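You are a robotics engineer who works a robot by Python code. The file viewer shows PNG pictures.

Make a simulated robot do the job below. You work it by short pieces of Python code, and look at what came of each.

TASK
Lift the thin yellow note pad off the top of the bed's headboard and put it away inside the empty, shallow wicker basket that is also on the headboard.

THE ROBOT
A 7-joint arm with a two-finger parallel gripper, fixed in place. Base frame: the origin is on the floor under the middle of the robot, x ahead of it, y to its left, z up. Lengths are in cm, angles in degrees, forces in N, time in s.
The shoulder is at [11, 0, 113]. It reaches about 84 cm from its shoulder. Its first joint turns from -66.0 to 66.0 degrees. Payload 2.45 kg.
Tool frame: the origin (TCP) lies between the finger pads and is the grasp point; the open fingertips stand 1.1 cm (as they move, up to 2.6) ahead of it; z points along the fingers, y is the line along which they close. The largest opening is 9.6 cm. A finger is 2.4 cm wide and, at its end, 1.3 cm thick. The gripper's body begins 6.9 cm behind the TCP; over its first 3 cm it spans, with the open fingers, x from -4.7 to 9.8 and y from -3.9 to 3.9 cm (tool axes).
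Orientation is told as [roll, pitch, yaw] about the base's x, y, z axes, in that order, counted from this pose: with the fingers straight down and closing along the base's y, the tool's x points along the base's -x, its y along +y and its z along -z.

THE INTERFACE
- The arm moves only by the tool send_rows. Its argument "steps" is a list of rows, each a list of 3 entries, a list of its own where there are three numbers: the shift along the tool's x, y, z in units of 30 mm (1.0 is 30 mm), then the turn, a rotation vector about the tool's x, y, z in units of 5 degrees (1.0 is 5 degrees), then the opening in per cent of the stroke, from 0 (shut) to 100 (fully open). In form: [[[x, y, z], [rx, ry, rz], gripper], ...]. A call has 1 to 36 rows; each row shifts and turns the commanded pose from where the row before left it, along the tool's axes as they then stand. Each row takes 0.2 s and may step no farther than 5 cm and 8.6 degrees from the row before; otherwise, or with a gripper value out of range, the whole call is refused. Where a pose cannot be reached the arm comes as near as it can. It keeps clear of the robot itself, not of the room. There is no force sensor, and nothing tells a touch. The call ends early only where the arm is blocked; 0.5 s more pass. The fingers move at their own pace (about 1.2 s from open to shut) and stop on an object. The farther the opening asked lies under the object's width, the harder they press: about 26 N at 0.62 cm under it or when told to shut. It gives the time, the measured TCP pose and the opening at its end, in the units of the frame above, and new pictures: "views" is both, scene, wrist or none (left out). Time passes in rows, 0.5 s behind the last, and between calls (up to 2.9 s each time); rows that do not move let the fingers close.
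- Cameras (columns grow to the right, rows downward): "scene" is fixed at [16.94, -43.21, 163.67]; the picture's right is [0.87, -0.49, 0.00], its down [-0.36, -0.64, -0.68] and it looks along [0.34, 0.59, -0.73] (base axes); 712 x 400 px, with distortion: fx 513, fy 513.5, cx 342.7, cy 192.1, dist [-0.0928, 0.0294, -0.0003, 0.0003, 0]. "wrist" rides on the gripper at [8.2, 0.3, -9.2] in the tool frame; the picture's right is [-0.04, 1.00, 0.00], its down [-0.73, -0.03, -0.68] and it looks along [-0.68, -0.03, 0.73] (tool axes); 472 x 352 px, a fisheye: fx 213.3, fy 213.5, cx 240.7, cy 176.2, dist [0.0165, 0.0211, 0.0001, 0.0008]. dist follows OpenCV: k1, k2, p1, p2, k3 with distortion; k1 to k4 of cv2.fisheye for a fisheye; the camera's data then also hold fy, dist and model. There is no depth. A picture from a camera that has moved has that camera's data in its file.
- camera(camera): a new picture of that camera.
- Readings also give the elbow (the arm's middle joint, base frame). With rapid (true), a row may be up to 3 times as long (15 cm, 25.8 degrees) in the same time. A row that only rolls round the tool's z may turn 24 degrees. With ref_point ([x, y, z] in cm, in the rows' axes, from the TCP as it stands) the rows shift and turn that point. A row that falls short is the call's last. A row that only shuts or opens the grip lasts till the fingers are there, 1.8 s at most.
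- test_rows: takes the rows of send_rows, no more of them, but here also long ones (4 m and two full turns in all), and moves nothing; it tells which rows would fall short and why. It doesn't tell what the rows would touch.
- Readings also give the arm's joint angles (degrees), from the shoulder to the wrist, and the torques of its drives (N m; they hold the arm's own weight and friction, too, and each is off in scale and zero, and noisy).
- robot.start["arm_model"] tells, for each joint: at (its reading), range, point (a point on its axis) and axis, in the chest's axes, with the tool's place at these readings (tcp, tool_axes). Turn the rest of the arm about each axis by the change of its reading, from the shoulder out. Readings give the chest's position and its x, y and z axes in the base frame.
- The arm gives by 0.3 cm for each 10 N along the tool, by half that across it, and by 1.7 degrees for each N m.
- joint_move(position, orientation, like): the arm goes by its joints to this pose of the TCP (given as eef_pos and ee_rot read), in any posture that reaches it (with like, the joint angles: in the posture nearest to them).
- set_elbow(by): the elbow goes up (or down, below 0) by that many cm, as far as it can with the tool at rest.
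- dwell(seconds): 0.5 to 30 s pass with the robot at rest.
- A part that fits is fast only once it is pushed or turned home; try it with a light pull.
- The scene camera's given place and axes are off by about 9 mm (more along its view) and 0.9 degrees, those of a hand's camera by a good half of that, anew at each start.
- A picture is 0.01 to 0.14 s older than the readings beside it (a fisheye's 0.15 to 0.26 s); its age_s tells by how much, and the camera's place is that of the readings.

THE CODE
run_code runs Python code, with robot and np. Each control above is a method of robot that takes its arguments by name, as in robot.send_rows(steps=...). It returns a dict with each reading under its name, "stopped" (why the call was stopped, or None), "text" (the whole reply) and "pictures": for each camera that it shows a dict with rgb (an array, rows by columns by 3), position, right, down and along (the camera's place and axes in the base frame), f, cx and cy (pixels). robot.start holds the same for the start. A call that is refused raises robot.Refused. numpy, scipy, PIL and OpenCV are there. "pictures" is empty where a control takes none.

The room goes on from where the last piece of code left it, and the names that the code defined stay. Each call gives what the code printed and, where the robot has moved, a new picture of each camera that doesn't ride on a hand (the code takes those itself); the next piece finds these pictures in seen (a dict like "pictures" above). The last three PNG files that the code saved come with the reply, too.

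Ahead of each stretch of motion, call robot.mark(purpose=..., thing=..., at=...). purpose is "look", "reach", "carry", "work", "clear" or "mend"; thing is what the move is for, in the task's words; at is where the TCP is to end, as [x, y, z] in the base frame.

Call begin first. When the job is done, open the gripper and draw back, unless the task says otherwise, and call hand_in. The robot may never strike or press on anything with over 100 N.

Request:
begin()

```text
The code runs in /workdir/runs/start0.
t: 0.0
eef_pos: [28.69, 21.77, 117.83]
ee_rot: [-0.1, 0.0, 0.0]
finger_gap: 9.59
joint angles: [-46.3, -7.2, 4.0, 113.7, 0.5, 73.5, 50.2]
joint torques: [0.15, -3.8, -0.17, -5.98, -0.01, 0.03, 0.03]
elbow: [10.1, -0.79, 145.27]
chest position: [11.04, 0.08, 113.05]
chest axes: [[1.0, 0.0, 0.0], [0.0, 1.0, 0.0], [0.0, 0.0, 1.0]]
at 0 s; pictures: scene
```

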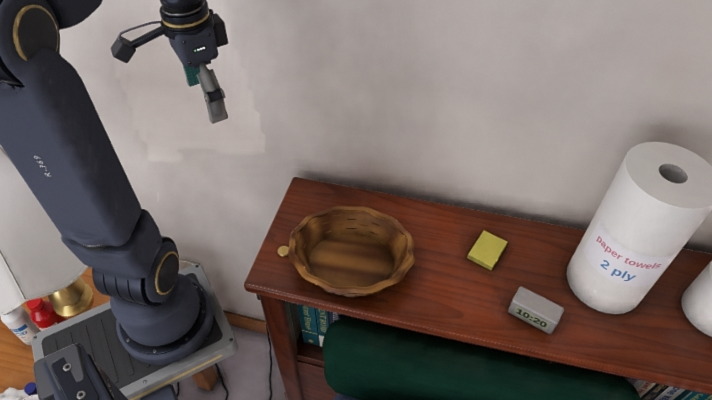

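```python
from PIL import Image
import json
s=robot.start
for k,v in s.items():
    if k!='pictures': print(k,v)
print(s['pictures'].keys())
def show(p,name,scale=2,crop=None):
    im=Image.fromarray(np.asarray(p['rgb']).astype(np.uint8))
    if crop: im=im.crop(crop)
    im=im.resize((im.width*scale,im.height*scale),Image.BICUBIC)
    im.save(name)
sc=robot.camera(camera='scene')['pictures']['scene']
wr=robot.camera(camera='wrist')['pictures']['wrist']
for p in (sc,wr): print({k:v for k,v in p.items() if k!='rgb'})
show(sc,'sc.png',2); show(wr,'wr.png',2); show(sc,'sc_crop.png',4,(260,170,580,350))
```

```text
stopped None
text t: 0.0
eef_pos: [28.69, 21.77, 117.83]
ee_rot: [-0.1, 0.0, 0.0]
finger_gap: 9.59
joint angles: [-46.3, -7.2, 4.0, 113.7, 0.5, 73.5, 50.2]
joint torques: [0.15, -3.8, -0.17, -5.98, -0.01, 0.03, 0.03]
elbow: [10.1, -0.79, 145.27]
chest position: [11.04, 0.08, 113.05]
chest axes: [[1.0, 0.0, 0.0], [0.0, 1.0, 0.0], [0.0, 0.0, 1.0]]
t 0.0
eef_pos [28.69, 21.77, 117.83]
ee_rot [-0.1, 0.0, 0.0]
finger_gap 9.59
joint angles [-46.3, -7.2, 4.0, 113.7, 0.5, 73.5, 50.2]
joint torques [0.15, -3.8, -0.17, -5.98, -0.01, 0.03, 0.03]
elbow [10.1, -0.79, 145.27]
chest position [11.04, 0.08, 113.05]
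chest axes [[1.0, 0.0, 0.0], [0.0, 1.0, 0.0], [0.0, 0.0, 1.0]]
arm_model {'at': [-46.35, -7.21, 4.0, 113.69, 0.52, 73.51, 50.17], 'range': [[-64.0, 64.0], [-84.0, 118.0], [-147.0, 147.0], [2.0, 147.0], [-164.0, 164.0], [-115.0, 115.0], [-172.0, 172.0]], 'point': [[0.0, 0.0, -11.6], [0.0, 0.0, 0.0], [-0.84, -0.88, 9.6], [-1.04, -0.81, 32.33], [5.3, 6.83, 32.29], [17.73, 21.73, 26.55], [17.73, 21.73, 20.05]], 'axis': [[0.0, 0.0, -1.0], [-0.7235, 0.6903, 0.0], [-0.0867, -0.0909, 0.9921], [-0.7695, 0.6386, -0.0088], [0.6142, 0.7363, -0.2839], [-0.7679, 0.6406, 0.0], [0.0, 0.0001, -1.0]], 'slides': [False, False, False, False, False, False, False], 'tcp': [17.73, 21.73, 4.89], 'tool_axes': [[-1.0, 0.0, 0.0], [0.0, 1.0, 0.0001], [0.0, 0.0001, -1.0]]}
dict_keys(['scene', 'wrist'])
{'position': array([ 16.94, -43.21, 163.67]), 'right': array([ 0.87 , -0.493,  0.   ]), 'down': array([-0.3615, -0.638 , -0.6799]), 'along': array([ 0.3352,  0.5915, -0.7333]), 'f': 513.0, 'cx': 342.7, 'cy': 192.1, 'fy': 513.5, 'dist': array([-0.0928,  0.0294, -0.0003,  0.0003,  0.    ]), 'model': 'radial', 'age_s': 0.12}
{'position': array([ 20.53,  22.18, 127.19]), 'right': array([ 4.000e-02,  9.992e-01, -6.000e-04]), 'down': array([ 0.7338, -0.0289,  0.6788]), 'along': array([ 0.6782, -0.0276, -0.7344]), 'f': 213.3, 'cx': 240.7, 'cy': 176.2, 'fy': 213.5, 'dist': array([0.0165, 0.0211, 0.0001, 0.0008]), 'model': 'fisheye', 'age_s': 0.204}
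at 0 s; pictures: sc.png, wr.png, sc_crop.png
```

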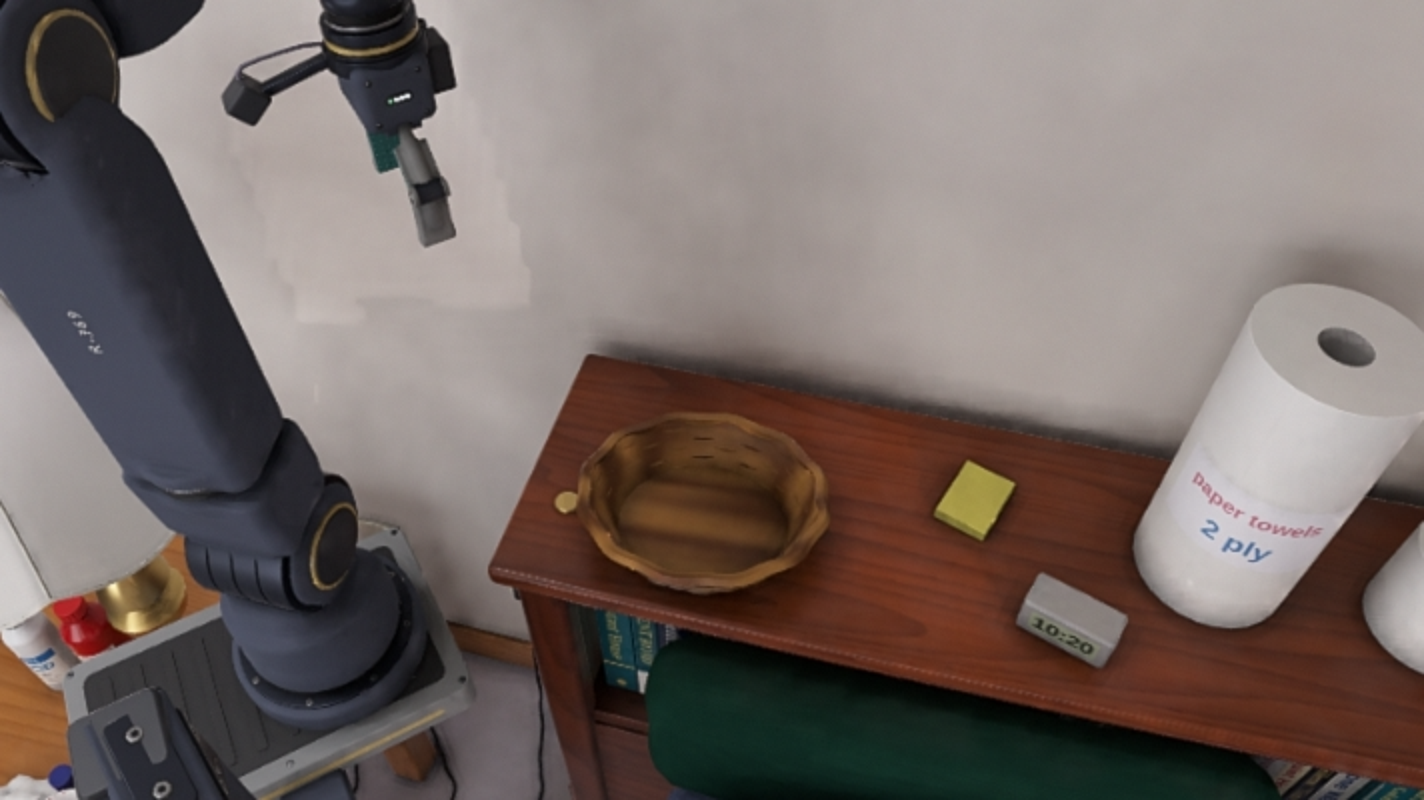

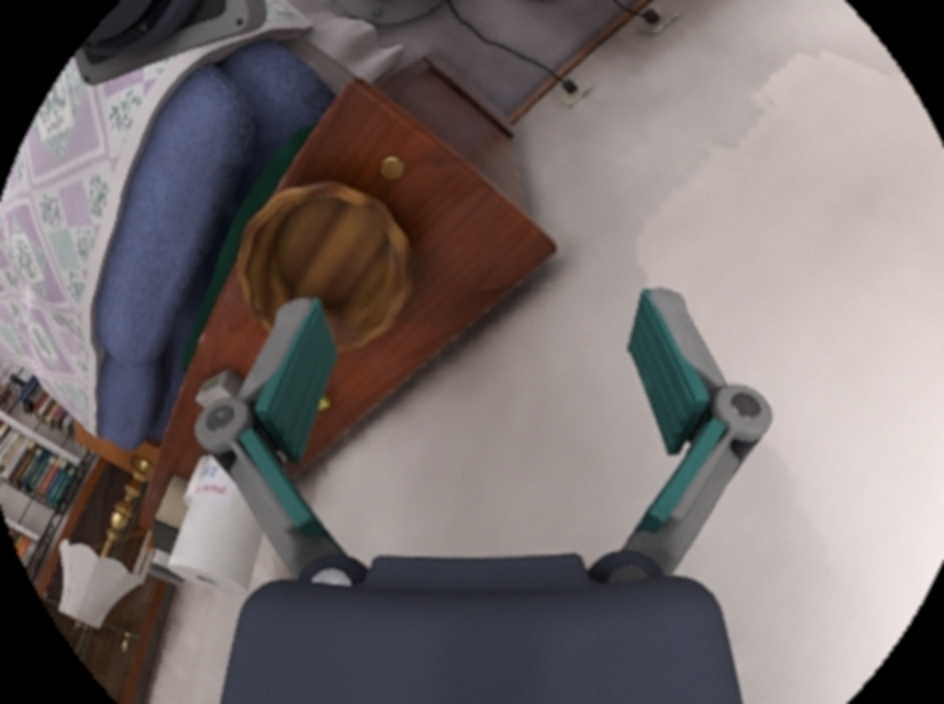

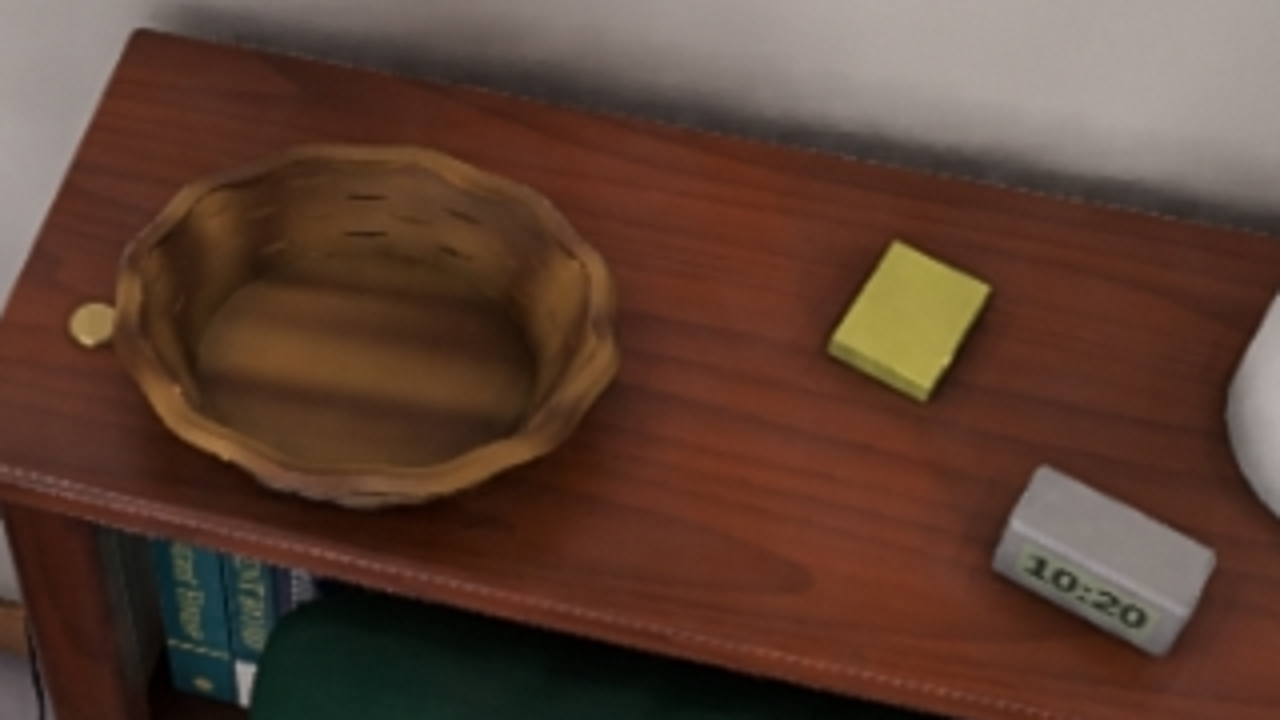

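```python
import cv2
from scipy.spatial.transform import Rotation as Rot
def KR(p):
    K=np.array([[p['f'],0,p['cx']],[0,p['fy'],p['cy']],[0,0,1.]])
    R=np.array([p['right'],p['down'],p['along']],float)
    return K,R
def ray(p,uv):
    K,R=KR(p); pt=np.array(uv,float).reshape(1,1,2)
    if p['model']=='fisheye': n=cv2.fisheye.undistortPoints(pt,K,np.array(p['dist'],float)).ravel()
    else: n=cv2.undistortPoints(pt,K,np.array(p['dist'],float)).ravel()
    d=R.T@np.array([n[0],n[1],1]); return np.array(p['position'],float),d/np.linalg.norm(d)
def proj(p,X):
    K,R=KR(p); X=np.atleast_2d(np.array(X,float)); c=(X-p['position'])@R.T
    if p['model']=='fisheye':
        r=np.hypot(c[:,0],c[:,1]); th=np.arctan2(r,c[:,2]); k=p['dist']
        td=th*(1+k[0]*th**2+k[1]*th**4+k[2]*th**6+k[3]*th**8)
        return np.c_[K[0,0]*td*c[:,0]/r+K[0,2],K[1,1]*td*c[:,1]/r+K[1,2]]
    return cv2.projectPoints(c,np.zeros(3),np.zeros(3),K,np.array(p['dist'],float))[0].reshape(-1,2)
def tri(*obs):
    A=np.zeros((3,3));b=np.zeros(3);rs=[ray(p,uv) for p,uv in obs]
    for o,d in rs:
        M=np.eye(3)-np.outer(d,d);A+=M;b+=M@o
    X=np.linalg.solve(A,b)
    return X,[round(float(np.linalg.norm(np.cross(X-o,d))),2) for o,d in rs]
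def onz(p,uv,z):
    o,d=ray(p,uv);return o+d*(z-o[2])/d[2]
np.set_printoptions(precision=2,suppress=True)
h=lambda u,v:((u+.5)/2-.5,(v+.5)/2-.5)
for n,a,b in [('coin',(566,502),(392,167)),('BL',(589,354),(556,247)),('FL',(489,570),(358,79)),('towel top',(1346,347),(203,579))]:
    print(n,tri((sc,h(*a)),(wr,h(*b))))
show(sc,'a.png',10,(455,220,525,280))
show(wr,'b.png',5,(80,20,300,300))
```

```text
coin (array([34.57, 12.49, 84.88]), [0.98, 0.98])
BL (array([45.62, 30.1 , 83.44]), [0.98, 0.98])
FL (array([25.32,  9.98, 83.79]), [1.07, 1.07])
towel top (array([ 80.81, -23.72, 113.79]), [1.06, 1.06])
at 0 s; pictures: a.png, b.png
```

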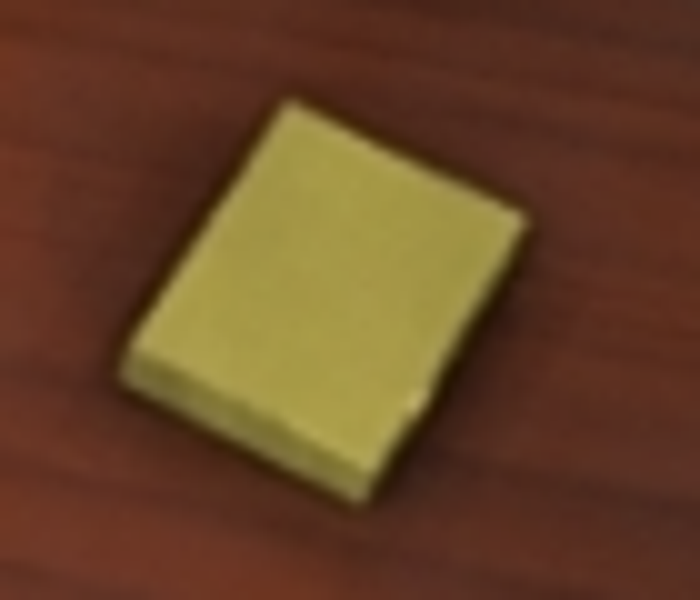

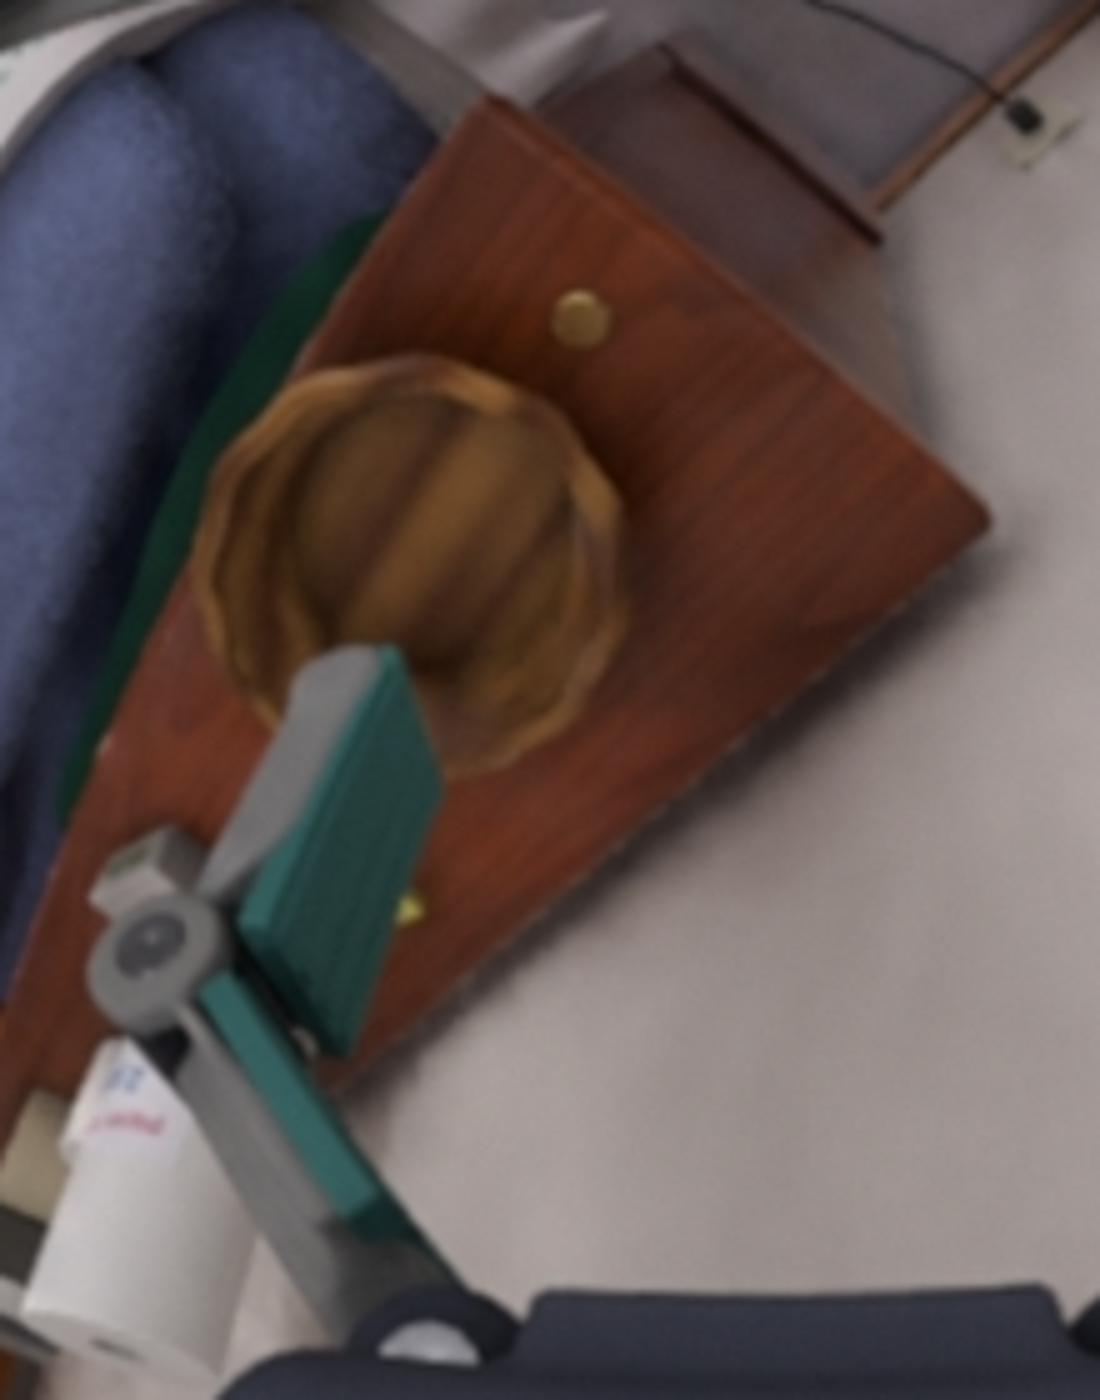

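```python
c10=lambda u,v:(455+(u+.5)/10-.5,220+(v+.5)/10-.5)
padpx=[c10(290,98),c10(530,216),c10(372,477),c10(128,350)]
for z in (84,85,86):
    P=np.array([onz(sc,q,z+1) for q in padpx]);print(z,P,P.mean(0),np.linalg.norm(P-np.roll(P,1,0),axis=1),[np.degrees(np.arctan2(*(P[i]-P[i-1])[1::-1])).round(1) for i in range(4)])
for n,q,z in [('BL',(589,354),84),('back2',(1170,459),84),('back3',(1400,503),84),('FL',(489,570),84),('F2',(1400,770),84),('bask c',(703,530),85),('rimL',(578,490),90),('rimR',(830,510),90),('rimB',(705,412),90),('rimF',(700,590),90),('clock1',(1040,573),88),('clock2',(1128,618),88),('clock3',(1100,667),84),('clock4',(1018,622),84),('rollL',(1134,545),84),('rollF',(1230,628),84),('rolltop',(1346,347),112)]:
    print(n,onz(sc,h(*q),z))
print(proj(sc,[[28.69,21.77-5.4,116.7],[28.69,21.77+5.4,116.7]]))
show(sc,'a.png',8,(160,40,260,140))
```

```text
84 [[72.14 -2.16 85.  ]
 [74.32 -6.79 85.  ]
 [67.6  -9.94 85.  ]
 [65.47 -5.37 85.  ]] [69.88 -6.07 85.  ] [7.4  5.11 7.42 5.05] [np.float64(25.7), np.float64(-64.7), np.float64(-154.8), np.float64(115.0)]
85 [[ 71.44  -2.69  86.  ]
 [ 73.59  -7.25  86.  ]
 [ 66.96 -10.36  86.  ]
 [ 64.85  -5.85  86.  ]] [69.21 -6.54 86.  ] [7.3  5.05 7.32 4.98] [np.float64(25.7), np.float64(-64.7), np.float64(-154.8), np.float64(115.0)]
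86 [[ 70.73  -3.21  87.  ]
 [ 72.86  -7.71  87.  ]
 [ 66.32 -10.79  87.  ]
 [ 64.24  -6.33  87.  ]] [68.54 -7.01 87.  ] [7.21 4.98 7.23 4.92] [np.float64(25.7), np.float64(-64.7), np.float64(-154.8), np.float64(115.0)]
BL [46.41 30.23 84.  ]
back2 [ 90.9 -12.   84. ]
back3 [107.17 -27.87  84.  ]
FL [26.37  9.87 84.  ]
F2 [ 82.9  -44.93  84.  ]
bask c [45.24  3.52 85.  ]
rimL [35.87  9.8  90.  ]
rimR [54.25 -3.16 90.  ]
rimB [50.45 12.22 90.  ]
rimF [40.2  -4.53 90.  ]
clock1 [ 67.32 -16.77  88.  ]
clock2 [ 70.79 -23.98  88.  ]
clock3 [ 68.   -25.19  84.  ]
clock4 [ 64.78 -18.22  84.  ]
rollL [ 79.89 -17.61  84.  ]
rollF [ 80.91 -28.46  84.  ]
rolltop [ 84.78 -22.25 112.  ]
[[210.34 120.65]
 [187.75  82.97]]
at 0 s; pictures: a.png
```

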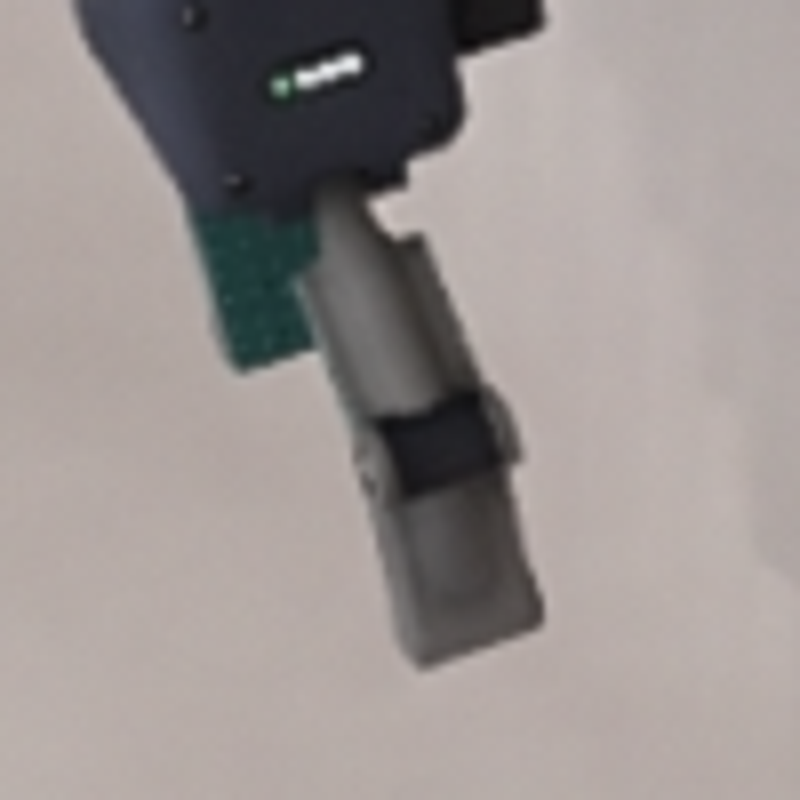

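```python
from scipy.spatial.transform import Slerp
from scipy.interpolate import CubicSpline
R0=np.diag([-1.,1,-1])
def RM(rpy): return Rot.from_euler('xyz',rpy,degrees=True).as_matrix()@R0
cur={'p':np.array(s['eef_pos']),'R':RM([0,0,0]),'g':100.}
def rows_from(poses,start=None):
    st=start or cur; p,R=st['p'],st['R']; rows=[]
    for q,Q,g in poses:
        rows.append([(R.T@(q-p)/3).tolist(),(Rot.from_matrix(R.T@Q).as_rotvec(degrees=True)/5).tolist(),float(g)]); p,R=q,Q
    return rows
def path(pts,rpy,g,n,start=None):
    st=start or cur
    P=np.vstack([st['p']]+[np.array(x,float) for x in pts])
    d=np.r_[0,np.cumsum(np.linalg.norm(np.diff(P,axis=0),axis=1))]
    cs=CubicSpline(d/d[-1],P,bc_type='natural')
    sl=Slerp([0,1],Rot.from_matrix([st['R'],RM(rpy)]))
    out=[]
    for i in range(1,n+1):
        t=i/n; u=0.5-0.5*np.cos(np.pi*t); u=0.75*u+0.25*t
        out.append((cs(u),sl(min(u,1)).as_matrix(),g))
    return out
log=[]
def go(poses,views='both'):
    r=robot.send_rows(steps=rows_from(poses),views=views)
    cur.update(p=poses[-1][0],R=poses[-1][1],g=poses[-1][2]); print(r['text'],r['stopped']); log.append(r); return r
Rs=RM(s['ee_rot']); camT=Rs.T@(wr['position']-np.array(s['eef_pos'])); camR=KR(wr)[1]@Rs
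print(camT,camR)
def vcam(p,rpy):
    R=RM(rpy); c=dict(wr); c['position']=np.array(p)+R@camT; M=camR@R.T; c['right'],c['down'],c['along']=M; return c
for p,y in [((45,9,109),10),((50,4,106),14),((54,0,104),18),((57,-2,102),20),((60,-4,99),22),((67,-6,93),25)]:
    print(p,proj(vcam(p,[0,0,y]),[[68,-6,85],[44,4,85]]).round(0).tolist())
ps=path([(48,6,109),(63,-4.5,99),(68,-6,87.5)],[0,0,25.5],80,24)
print(robot.test_rows(steps=rows_from(ps))['text'])
```

```text
[ 8.16  0.39 -9.36] [[-0.04  1.   -0.  ]
 [-0.73 -0.03 -0.68]
 [-0.68 -0.03  0.73]]
(45, 9, 109) [[158.0, 170.0], [208.0, 58.0]]
(50, 4, 106) [[168.0, 159.0], [249.0, 31.0]]
(54, 0, 104) [[183.0, 149.0], [294.0, 14.0]]
(57, -2, 102) [[192.0, 142.0], [326.0, 1.0]]
(60, -4, 99) [[205.0, 139.0], [367.0, -10.0]]
(67, -6, 93) [[235.0, 120.0], [457.0, -47.0]]
every row is in reach
at 0 s; pictures: scene
```

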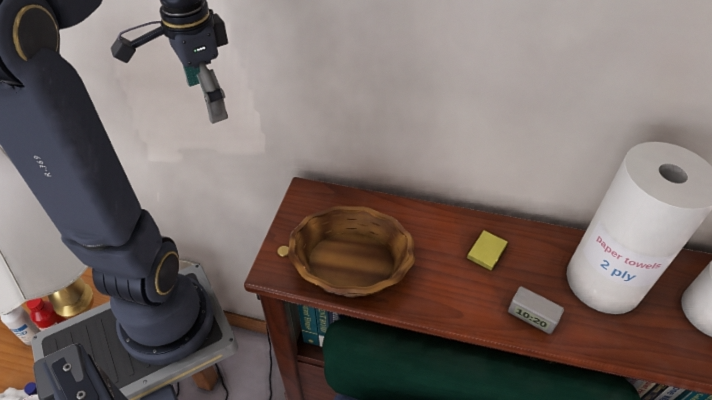

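```python
robot.mark(purpose='reach',thing='yellow note pad',at=[53,0.5,105])
r1=go(path([(53,0.5,105)],[0,0,13],100,13))
w1=robot.camera(camera='wrist')['pictures']['wrist']; s1=robot.camera(camera='scene')['pictures']['scene']
show(w1,'a.png',3); show(s1,'b.png',2)
```

```text
t: 3.0
eef_pos: [53.02, 0.49, 104.98]
ee_rot: [0.0, 0.4, 13.0]
finger_gap: 9.59
joint angles: [-13.3, 25.4, -16.6, 99.8, 8.4, 56.3, -19.5]
joint torques: [-0.05, -8.41, -1.19, -4.9, -0.13, 0.0, 0.08]
elbow: [27.24, 2.94, 141.08]
joints allow a turn about the tool's z of: [230.0, -210.0]
chest position: [11.04, 0.08, 113.05]
chest axes: [[1.0, 0.0, 0.0], [0.0, 1.0, 0.0], [0.0, 0.0, 1.0]] None
at 3 s; pictures: scene, a.png, b.png
```

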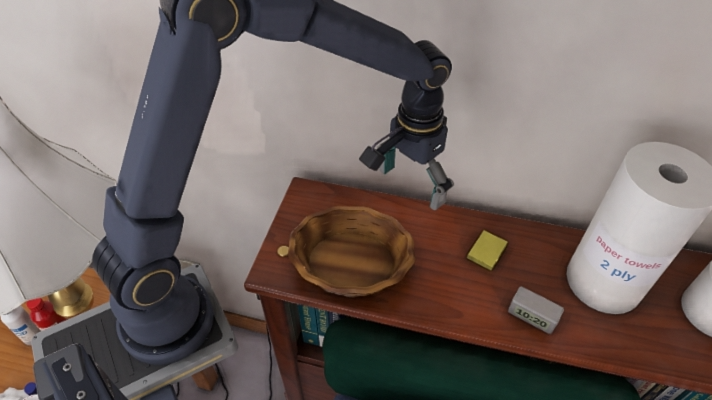

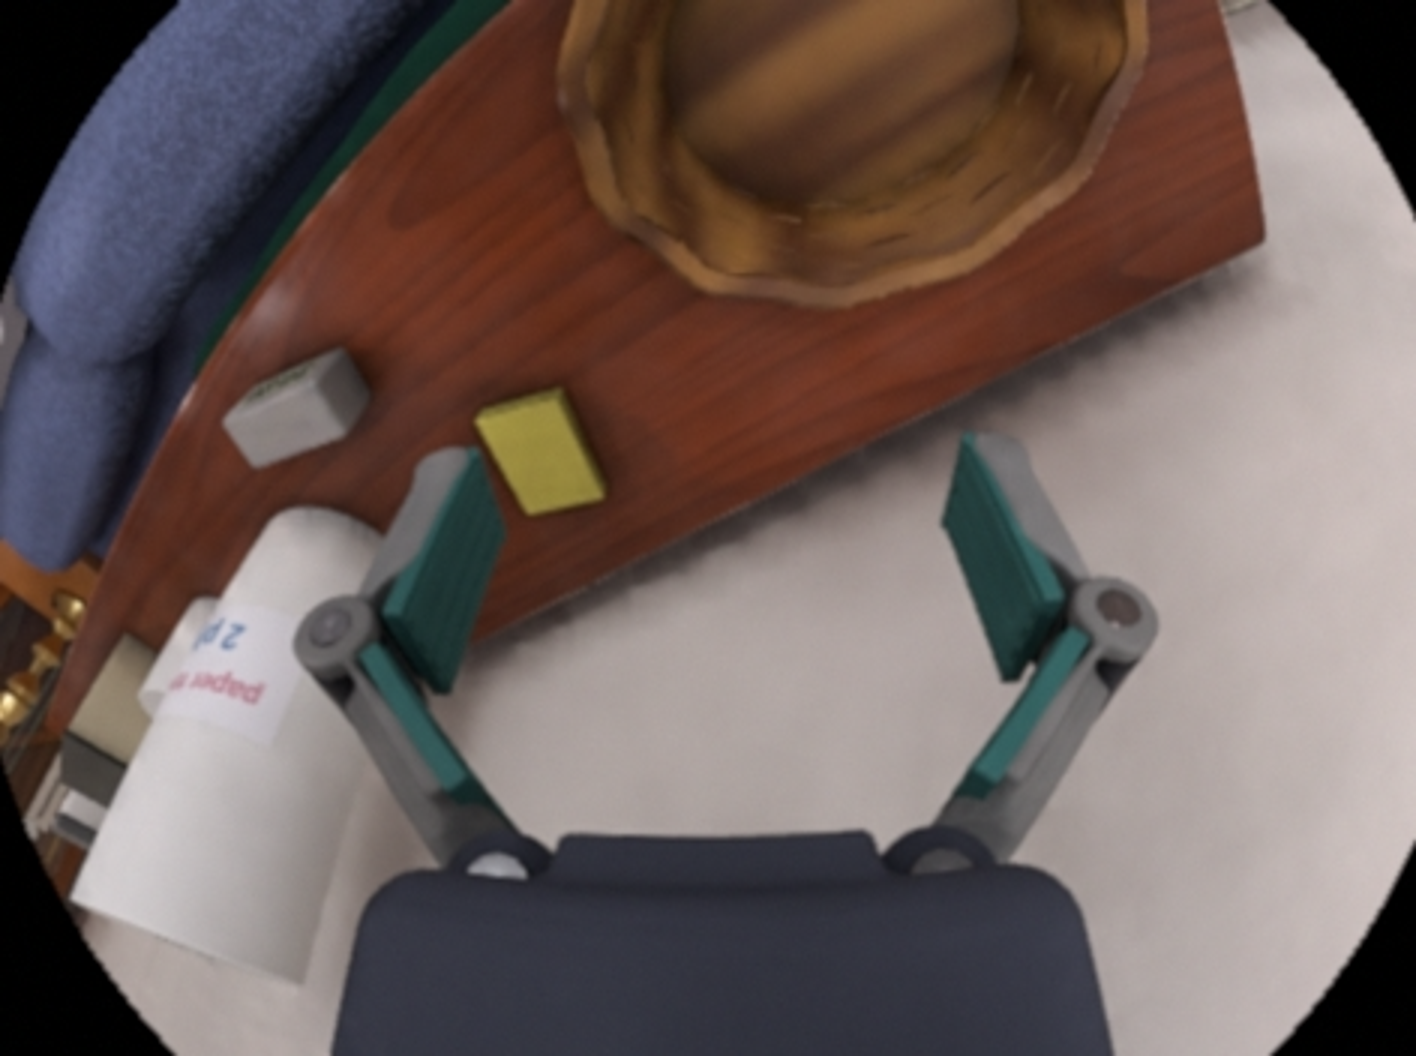

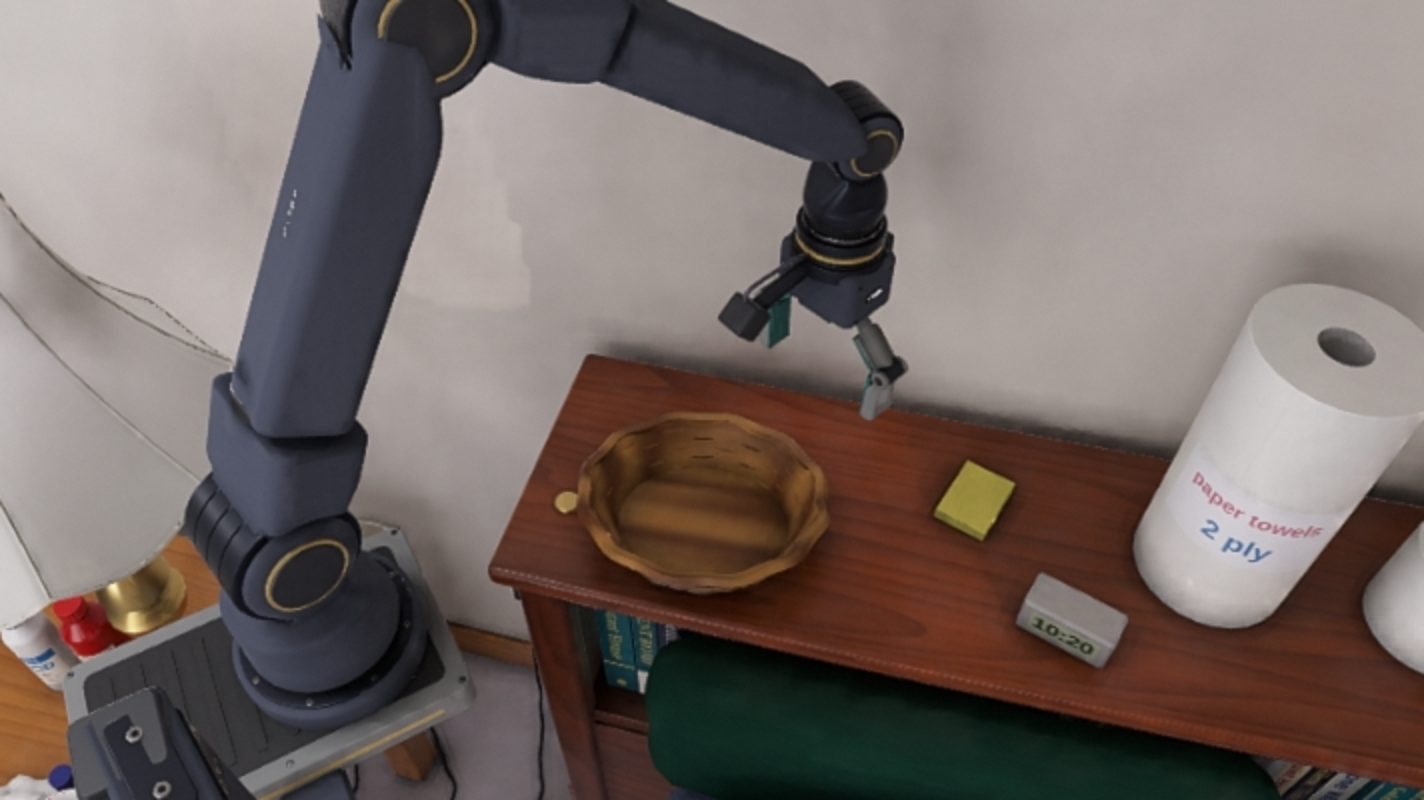

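```python
show(w1,'a.png',12,(135,115,215,185)); show(s1,'b.png',10,(360,130,470,220)); show(w1,'c.png',8,(295,60,435,240))
```

```text
at 3 s; pictures: a.png, b.png, c.png
```

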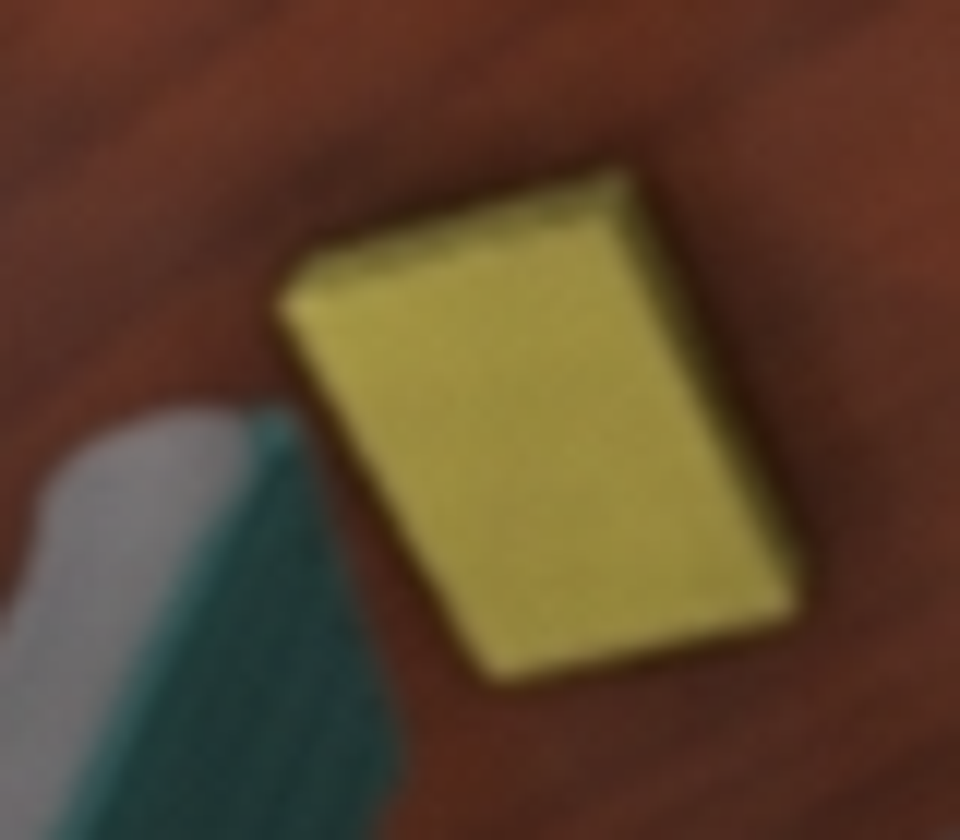

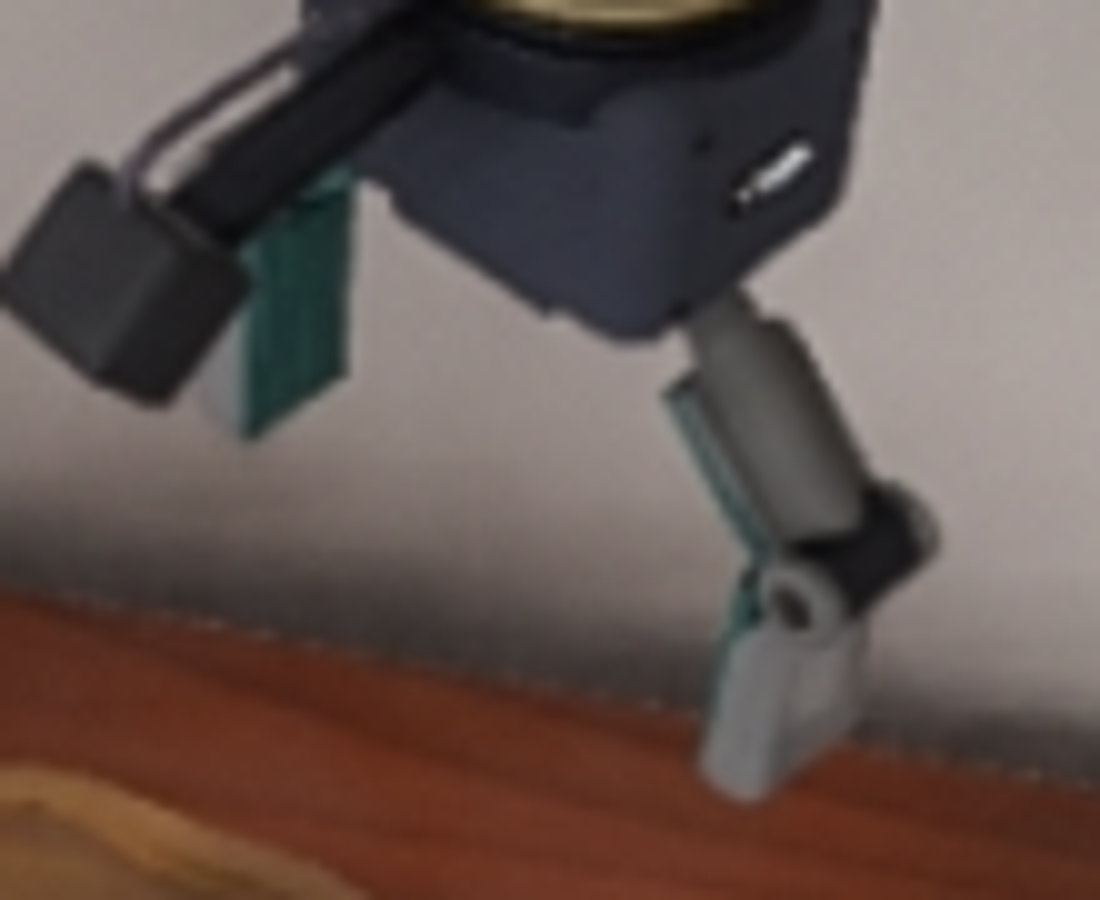

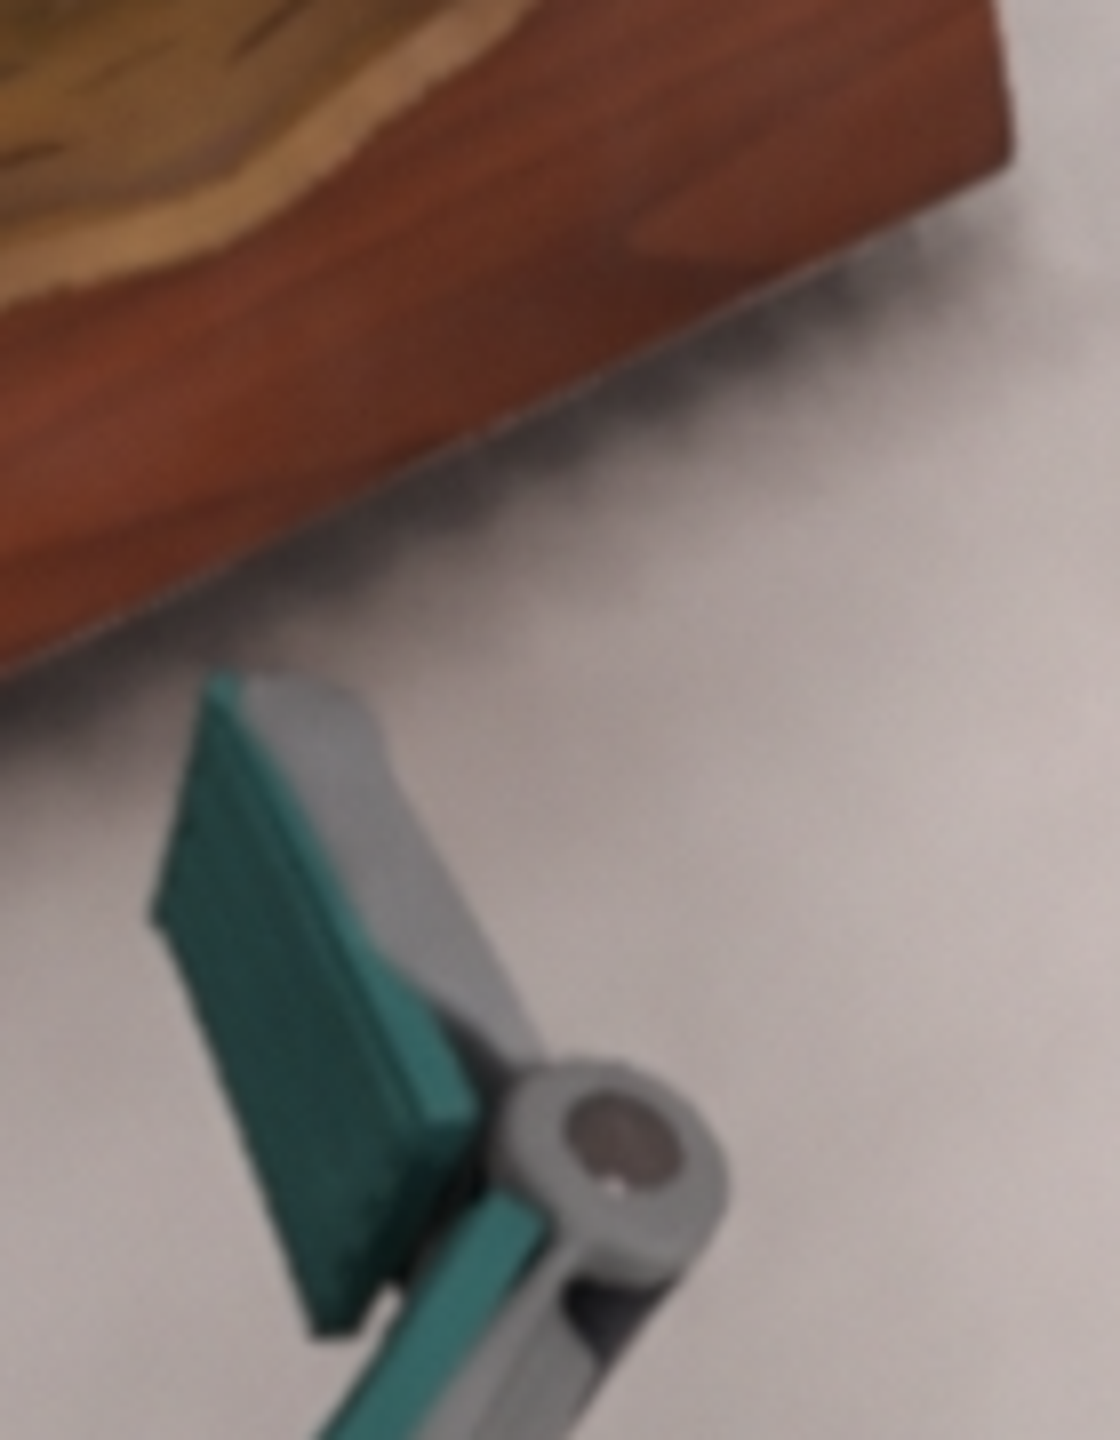

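```python
from scipy.optimize import least_squares
def cr(x0,y0,k): return lambda u,v:(x0+(u+.5)/k-.5,y0+(v+.5)/k-.5)
a12=cr(135,115,12); b10=cr(360,130,10); c8=cr(295,60,8); s8=cr(160,40,8); w5=cr(80,20,5)
def pose(r): return np.array(r['eef_pos']),RM(r['ee_rot'])
T={'wr':pose(s),'w1':pose(r1)}
W={'wr':wr,'w1':w1}
def adj(p,dx):
    c=dict(p); R=KR(p)[1]; c['position']=p['position']+R.T@dx[:3]
    U,_,Vt=np.linalg.svd(R); R=U@Vt
    M=Rot.from_rotvec(dx[3:],degrees=True).as_matrix()@R; c['right'],c['down'],c['along']=M; return c
def padpts(x):
    cx,cy,yaw,L,Wd,th,zt=x; e=np.array([np.cos(np.radians(yaw)),np.sin(np.radians(yaw)),0]); f=np.array([-e[1],e[0],0]); c=np.array([cx,cy,zt]); up=np.array([0,0,th])
    d={'A':c+e*L/2+f*Wd/2,'B':c+e*L/2-f*Wd/2,'C':c-e*L/2-f*Wd/2,'D':c-e*L/2+f*Wd/2}
    o={k+'_':v for k,v in d.items()}; o.update({k:v+up for k,v in d.items()}); return o
obs=[('sc','A',c10(290,96),.4),('sc','B',c10(532,216),.4),('sc','C',c10(372,477),.4),('sc','D',c10(128,350),.4),('sc','C_',c10(360,508),.5),('sc','D_',c10(116,380),.5),
('w1','A',a12(800,615),.5),('w1','B',a12(492,690),.5),('w1','C',a12(273,303),.5),('w1','D',a12(607,215),.5),('w1','D_',a12(630,168),.6),('w1','C_',a12(305,255),.8),
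('sc','BL',h(589,353),1),('wr','BL',w5(995,520),.8),('w1','BL',c8(1017,163),.8),
('sc','coin',h(566,502),.5),('wr','coin',w5(581,319),.5),('sc','FL',h(488,570),1),('wr','FL',w5(490,93),1)]
fobs=[('w1','w1',(1,-1),a12(290,402),.7),('w1','w1',(-1,-1),a12(408,760),1),('w1','w1',(1,1),c8(208,672),.7),('w1','w1',(-1,1),c8(150,915),.7),
('sc','w1',(1,1),b10(250,442),.5),('sc','w1',(-1,1),b10(348,375),.5),('sc','w1',(1,-1),b10(698,770),.8),('sc','wr',(1,1),s8(238,374),.5)]
def unpack(x):
    cams={'sc':adj(sc,x[:6])}
    for k,v in W.items(): cams[k]=adj(v,x[6:12])
    pts=padpts(x[12:19]); zt=x[18]
    pts['BL']=np.r_[x[19:21],zt];pts['coin']=np.r_[x[21:23],zt+.2];pts['FL']=np.r_[x[23:25],zt]
    return cams,pts
def res(x):
    cams,pts=unpack(x); r=[]
    for c,n,uv,sg in obs: r+=list((proj(cams[c],pts[n])[0]-uv)/sg)
    for c,t,(a,b),uv,sg in fobs:
        X=T[t][0]+T[t][1]@np.array([a*x[25],b*4.8,x[26]]); r+=list((proj(cams[c],X)[0]-uv)/sg)
    r+=list(x[:6]/[.6,.6,.9,.6,.6,.6])+list(x[6:12]/[.3,.3,.4,.35,.35,.35])+[(x[25]-1.15)/.1,(x[26]-1.1)/.08]
    return np.array(r)
x0=np.r_[np.zeros(12),68,-6,25,7.4,5,1.2,84,46,30,35,12,25,10,1.15,1.1]
f=least_squares(res,x0); x=f.x; sd=np.sqrt(np.diag(np.linalg.inv(f.jac.T@f.jac)))
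print(x[:6],x[6:12]);print(x[12:19],sd[12:19]);print(x[19:]);print(f.fun)
```

```text
[-0.75 -0.22 -1.01  0.58  0.3  -0.71] [-0.05 -0.1   0.42  0.15 -0.5   0.13]
[67.54 -6.94 24.85  7.21  5.08  1.2  84.41] [0.14 0.1  0.39 0.08 0.05 0.1  0.18]
[44.53 29.98 33.91 12.81 24.4  10.04  1.21  1.09]
[ 0.09  0.49 -0.2  -0.01  0.78 -0.43 -0.25 -0.59  0.37  0.69  0.06  0.87
 -0.11  1.14  0.08 -0.63  1.   -0.06  0.49 -0.59 -0.27 -0.34 -0.09  0.1
 -1.   -0.48 -0.87  1.54  0.56 -0.4   0.47  0.33  0.44 -0.39 -0.92 -1.29
 -1.35  0.51 -0.12  0.56 -0.07 -0.12 -0.04 -0.2  -0.21 -0.37 -0.36  0.34
  0.08 -0.36 -0.85 -0.75  0.21  0.2  -1.26 -0.37 -1.12  0.97  0.5  -1.19
 -0.18 -0.33  1.06  0.43 -1.43  0.36  0.56 -0.11]
at 3 s; pictures: none, as the robot has not moved
```

```python
robot.mark(purpose='reach',thing='yellow note pad',at=[67.4,-7.0,91.5])
r2=go(path([(63.5,-5.0,98),(67.4,-7.0,91.5)],[0,0,24.9],72,11))
w2=robot.camera(camera='wrist')['pictures']['wrist']; s2=robot.camera(camera='scene')['pictures']['scene']
show(w2,'a.png',3); show(w2,'b.png',7,(150,70,330,230)); show(s2,'c.png',10,(440,180,540,280))
```

```text
t: 5.6
eef_pos: [67.49, -7.04, 91.52]
ee_rot: [-0.3, 0.1, 24.9]
finger_gap: 6.9
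joint angles: [2.2, 62.4, -10.5, 58.1, 10.4, 60.3, -37.1]
joint torques: [0.24, -12.45, -1.08, -4.98, -0.03, -0.02, 0.0]
elbow: [40.85, -1.58, 125.33]
joints allow a turn about the tool's z of: [230.0, -160.0]
chest position: [11.04, 0.08, 113.05]
chest axes: [[1.0, 0.0, 0.0], [0.0, 1.0, 0.0], [0.0, 0.0, 1.0]] None
at 6 s; pictures: scene, a.png, b.png, c.png
```

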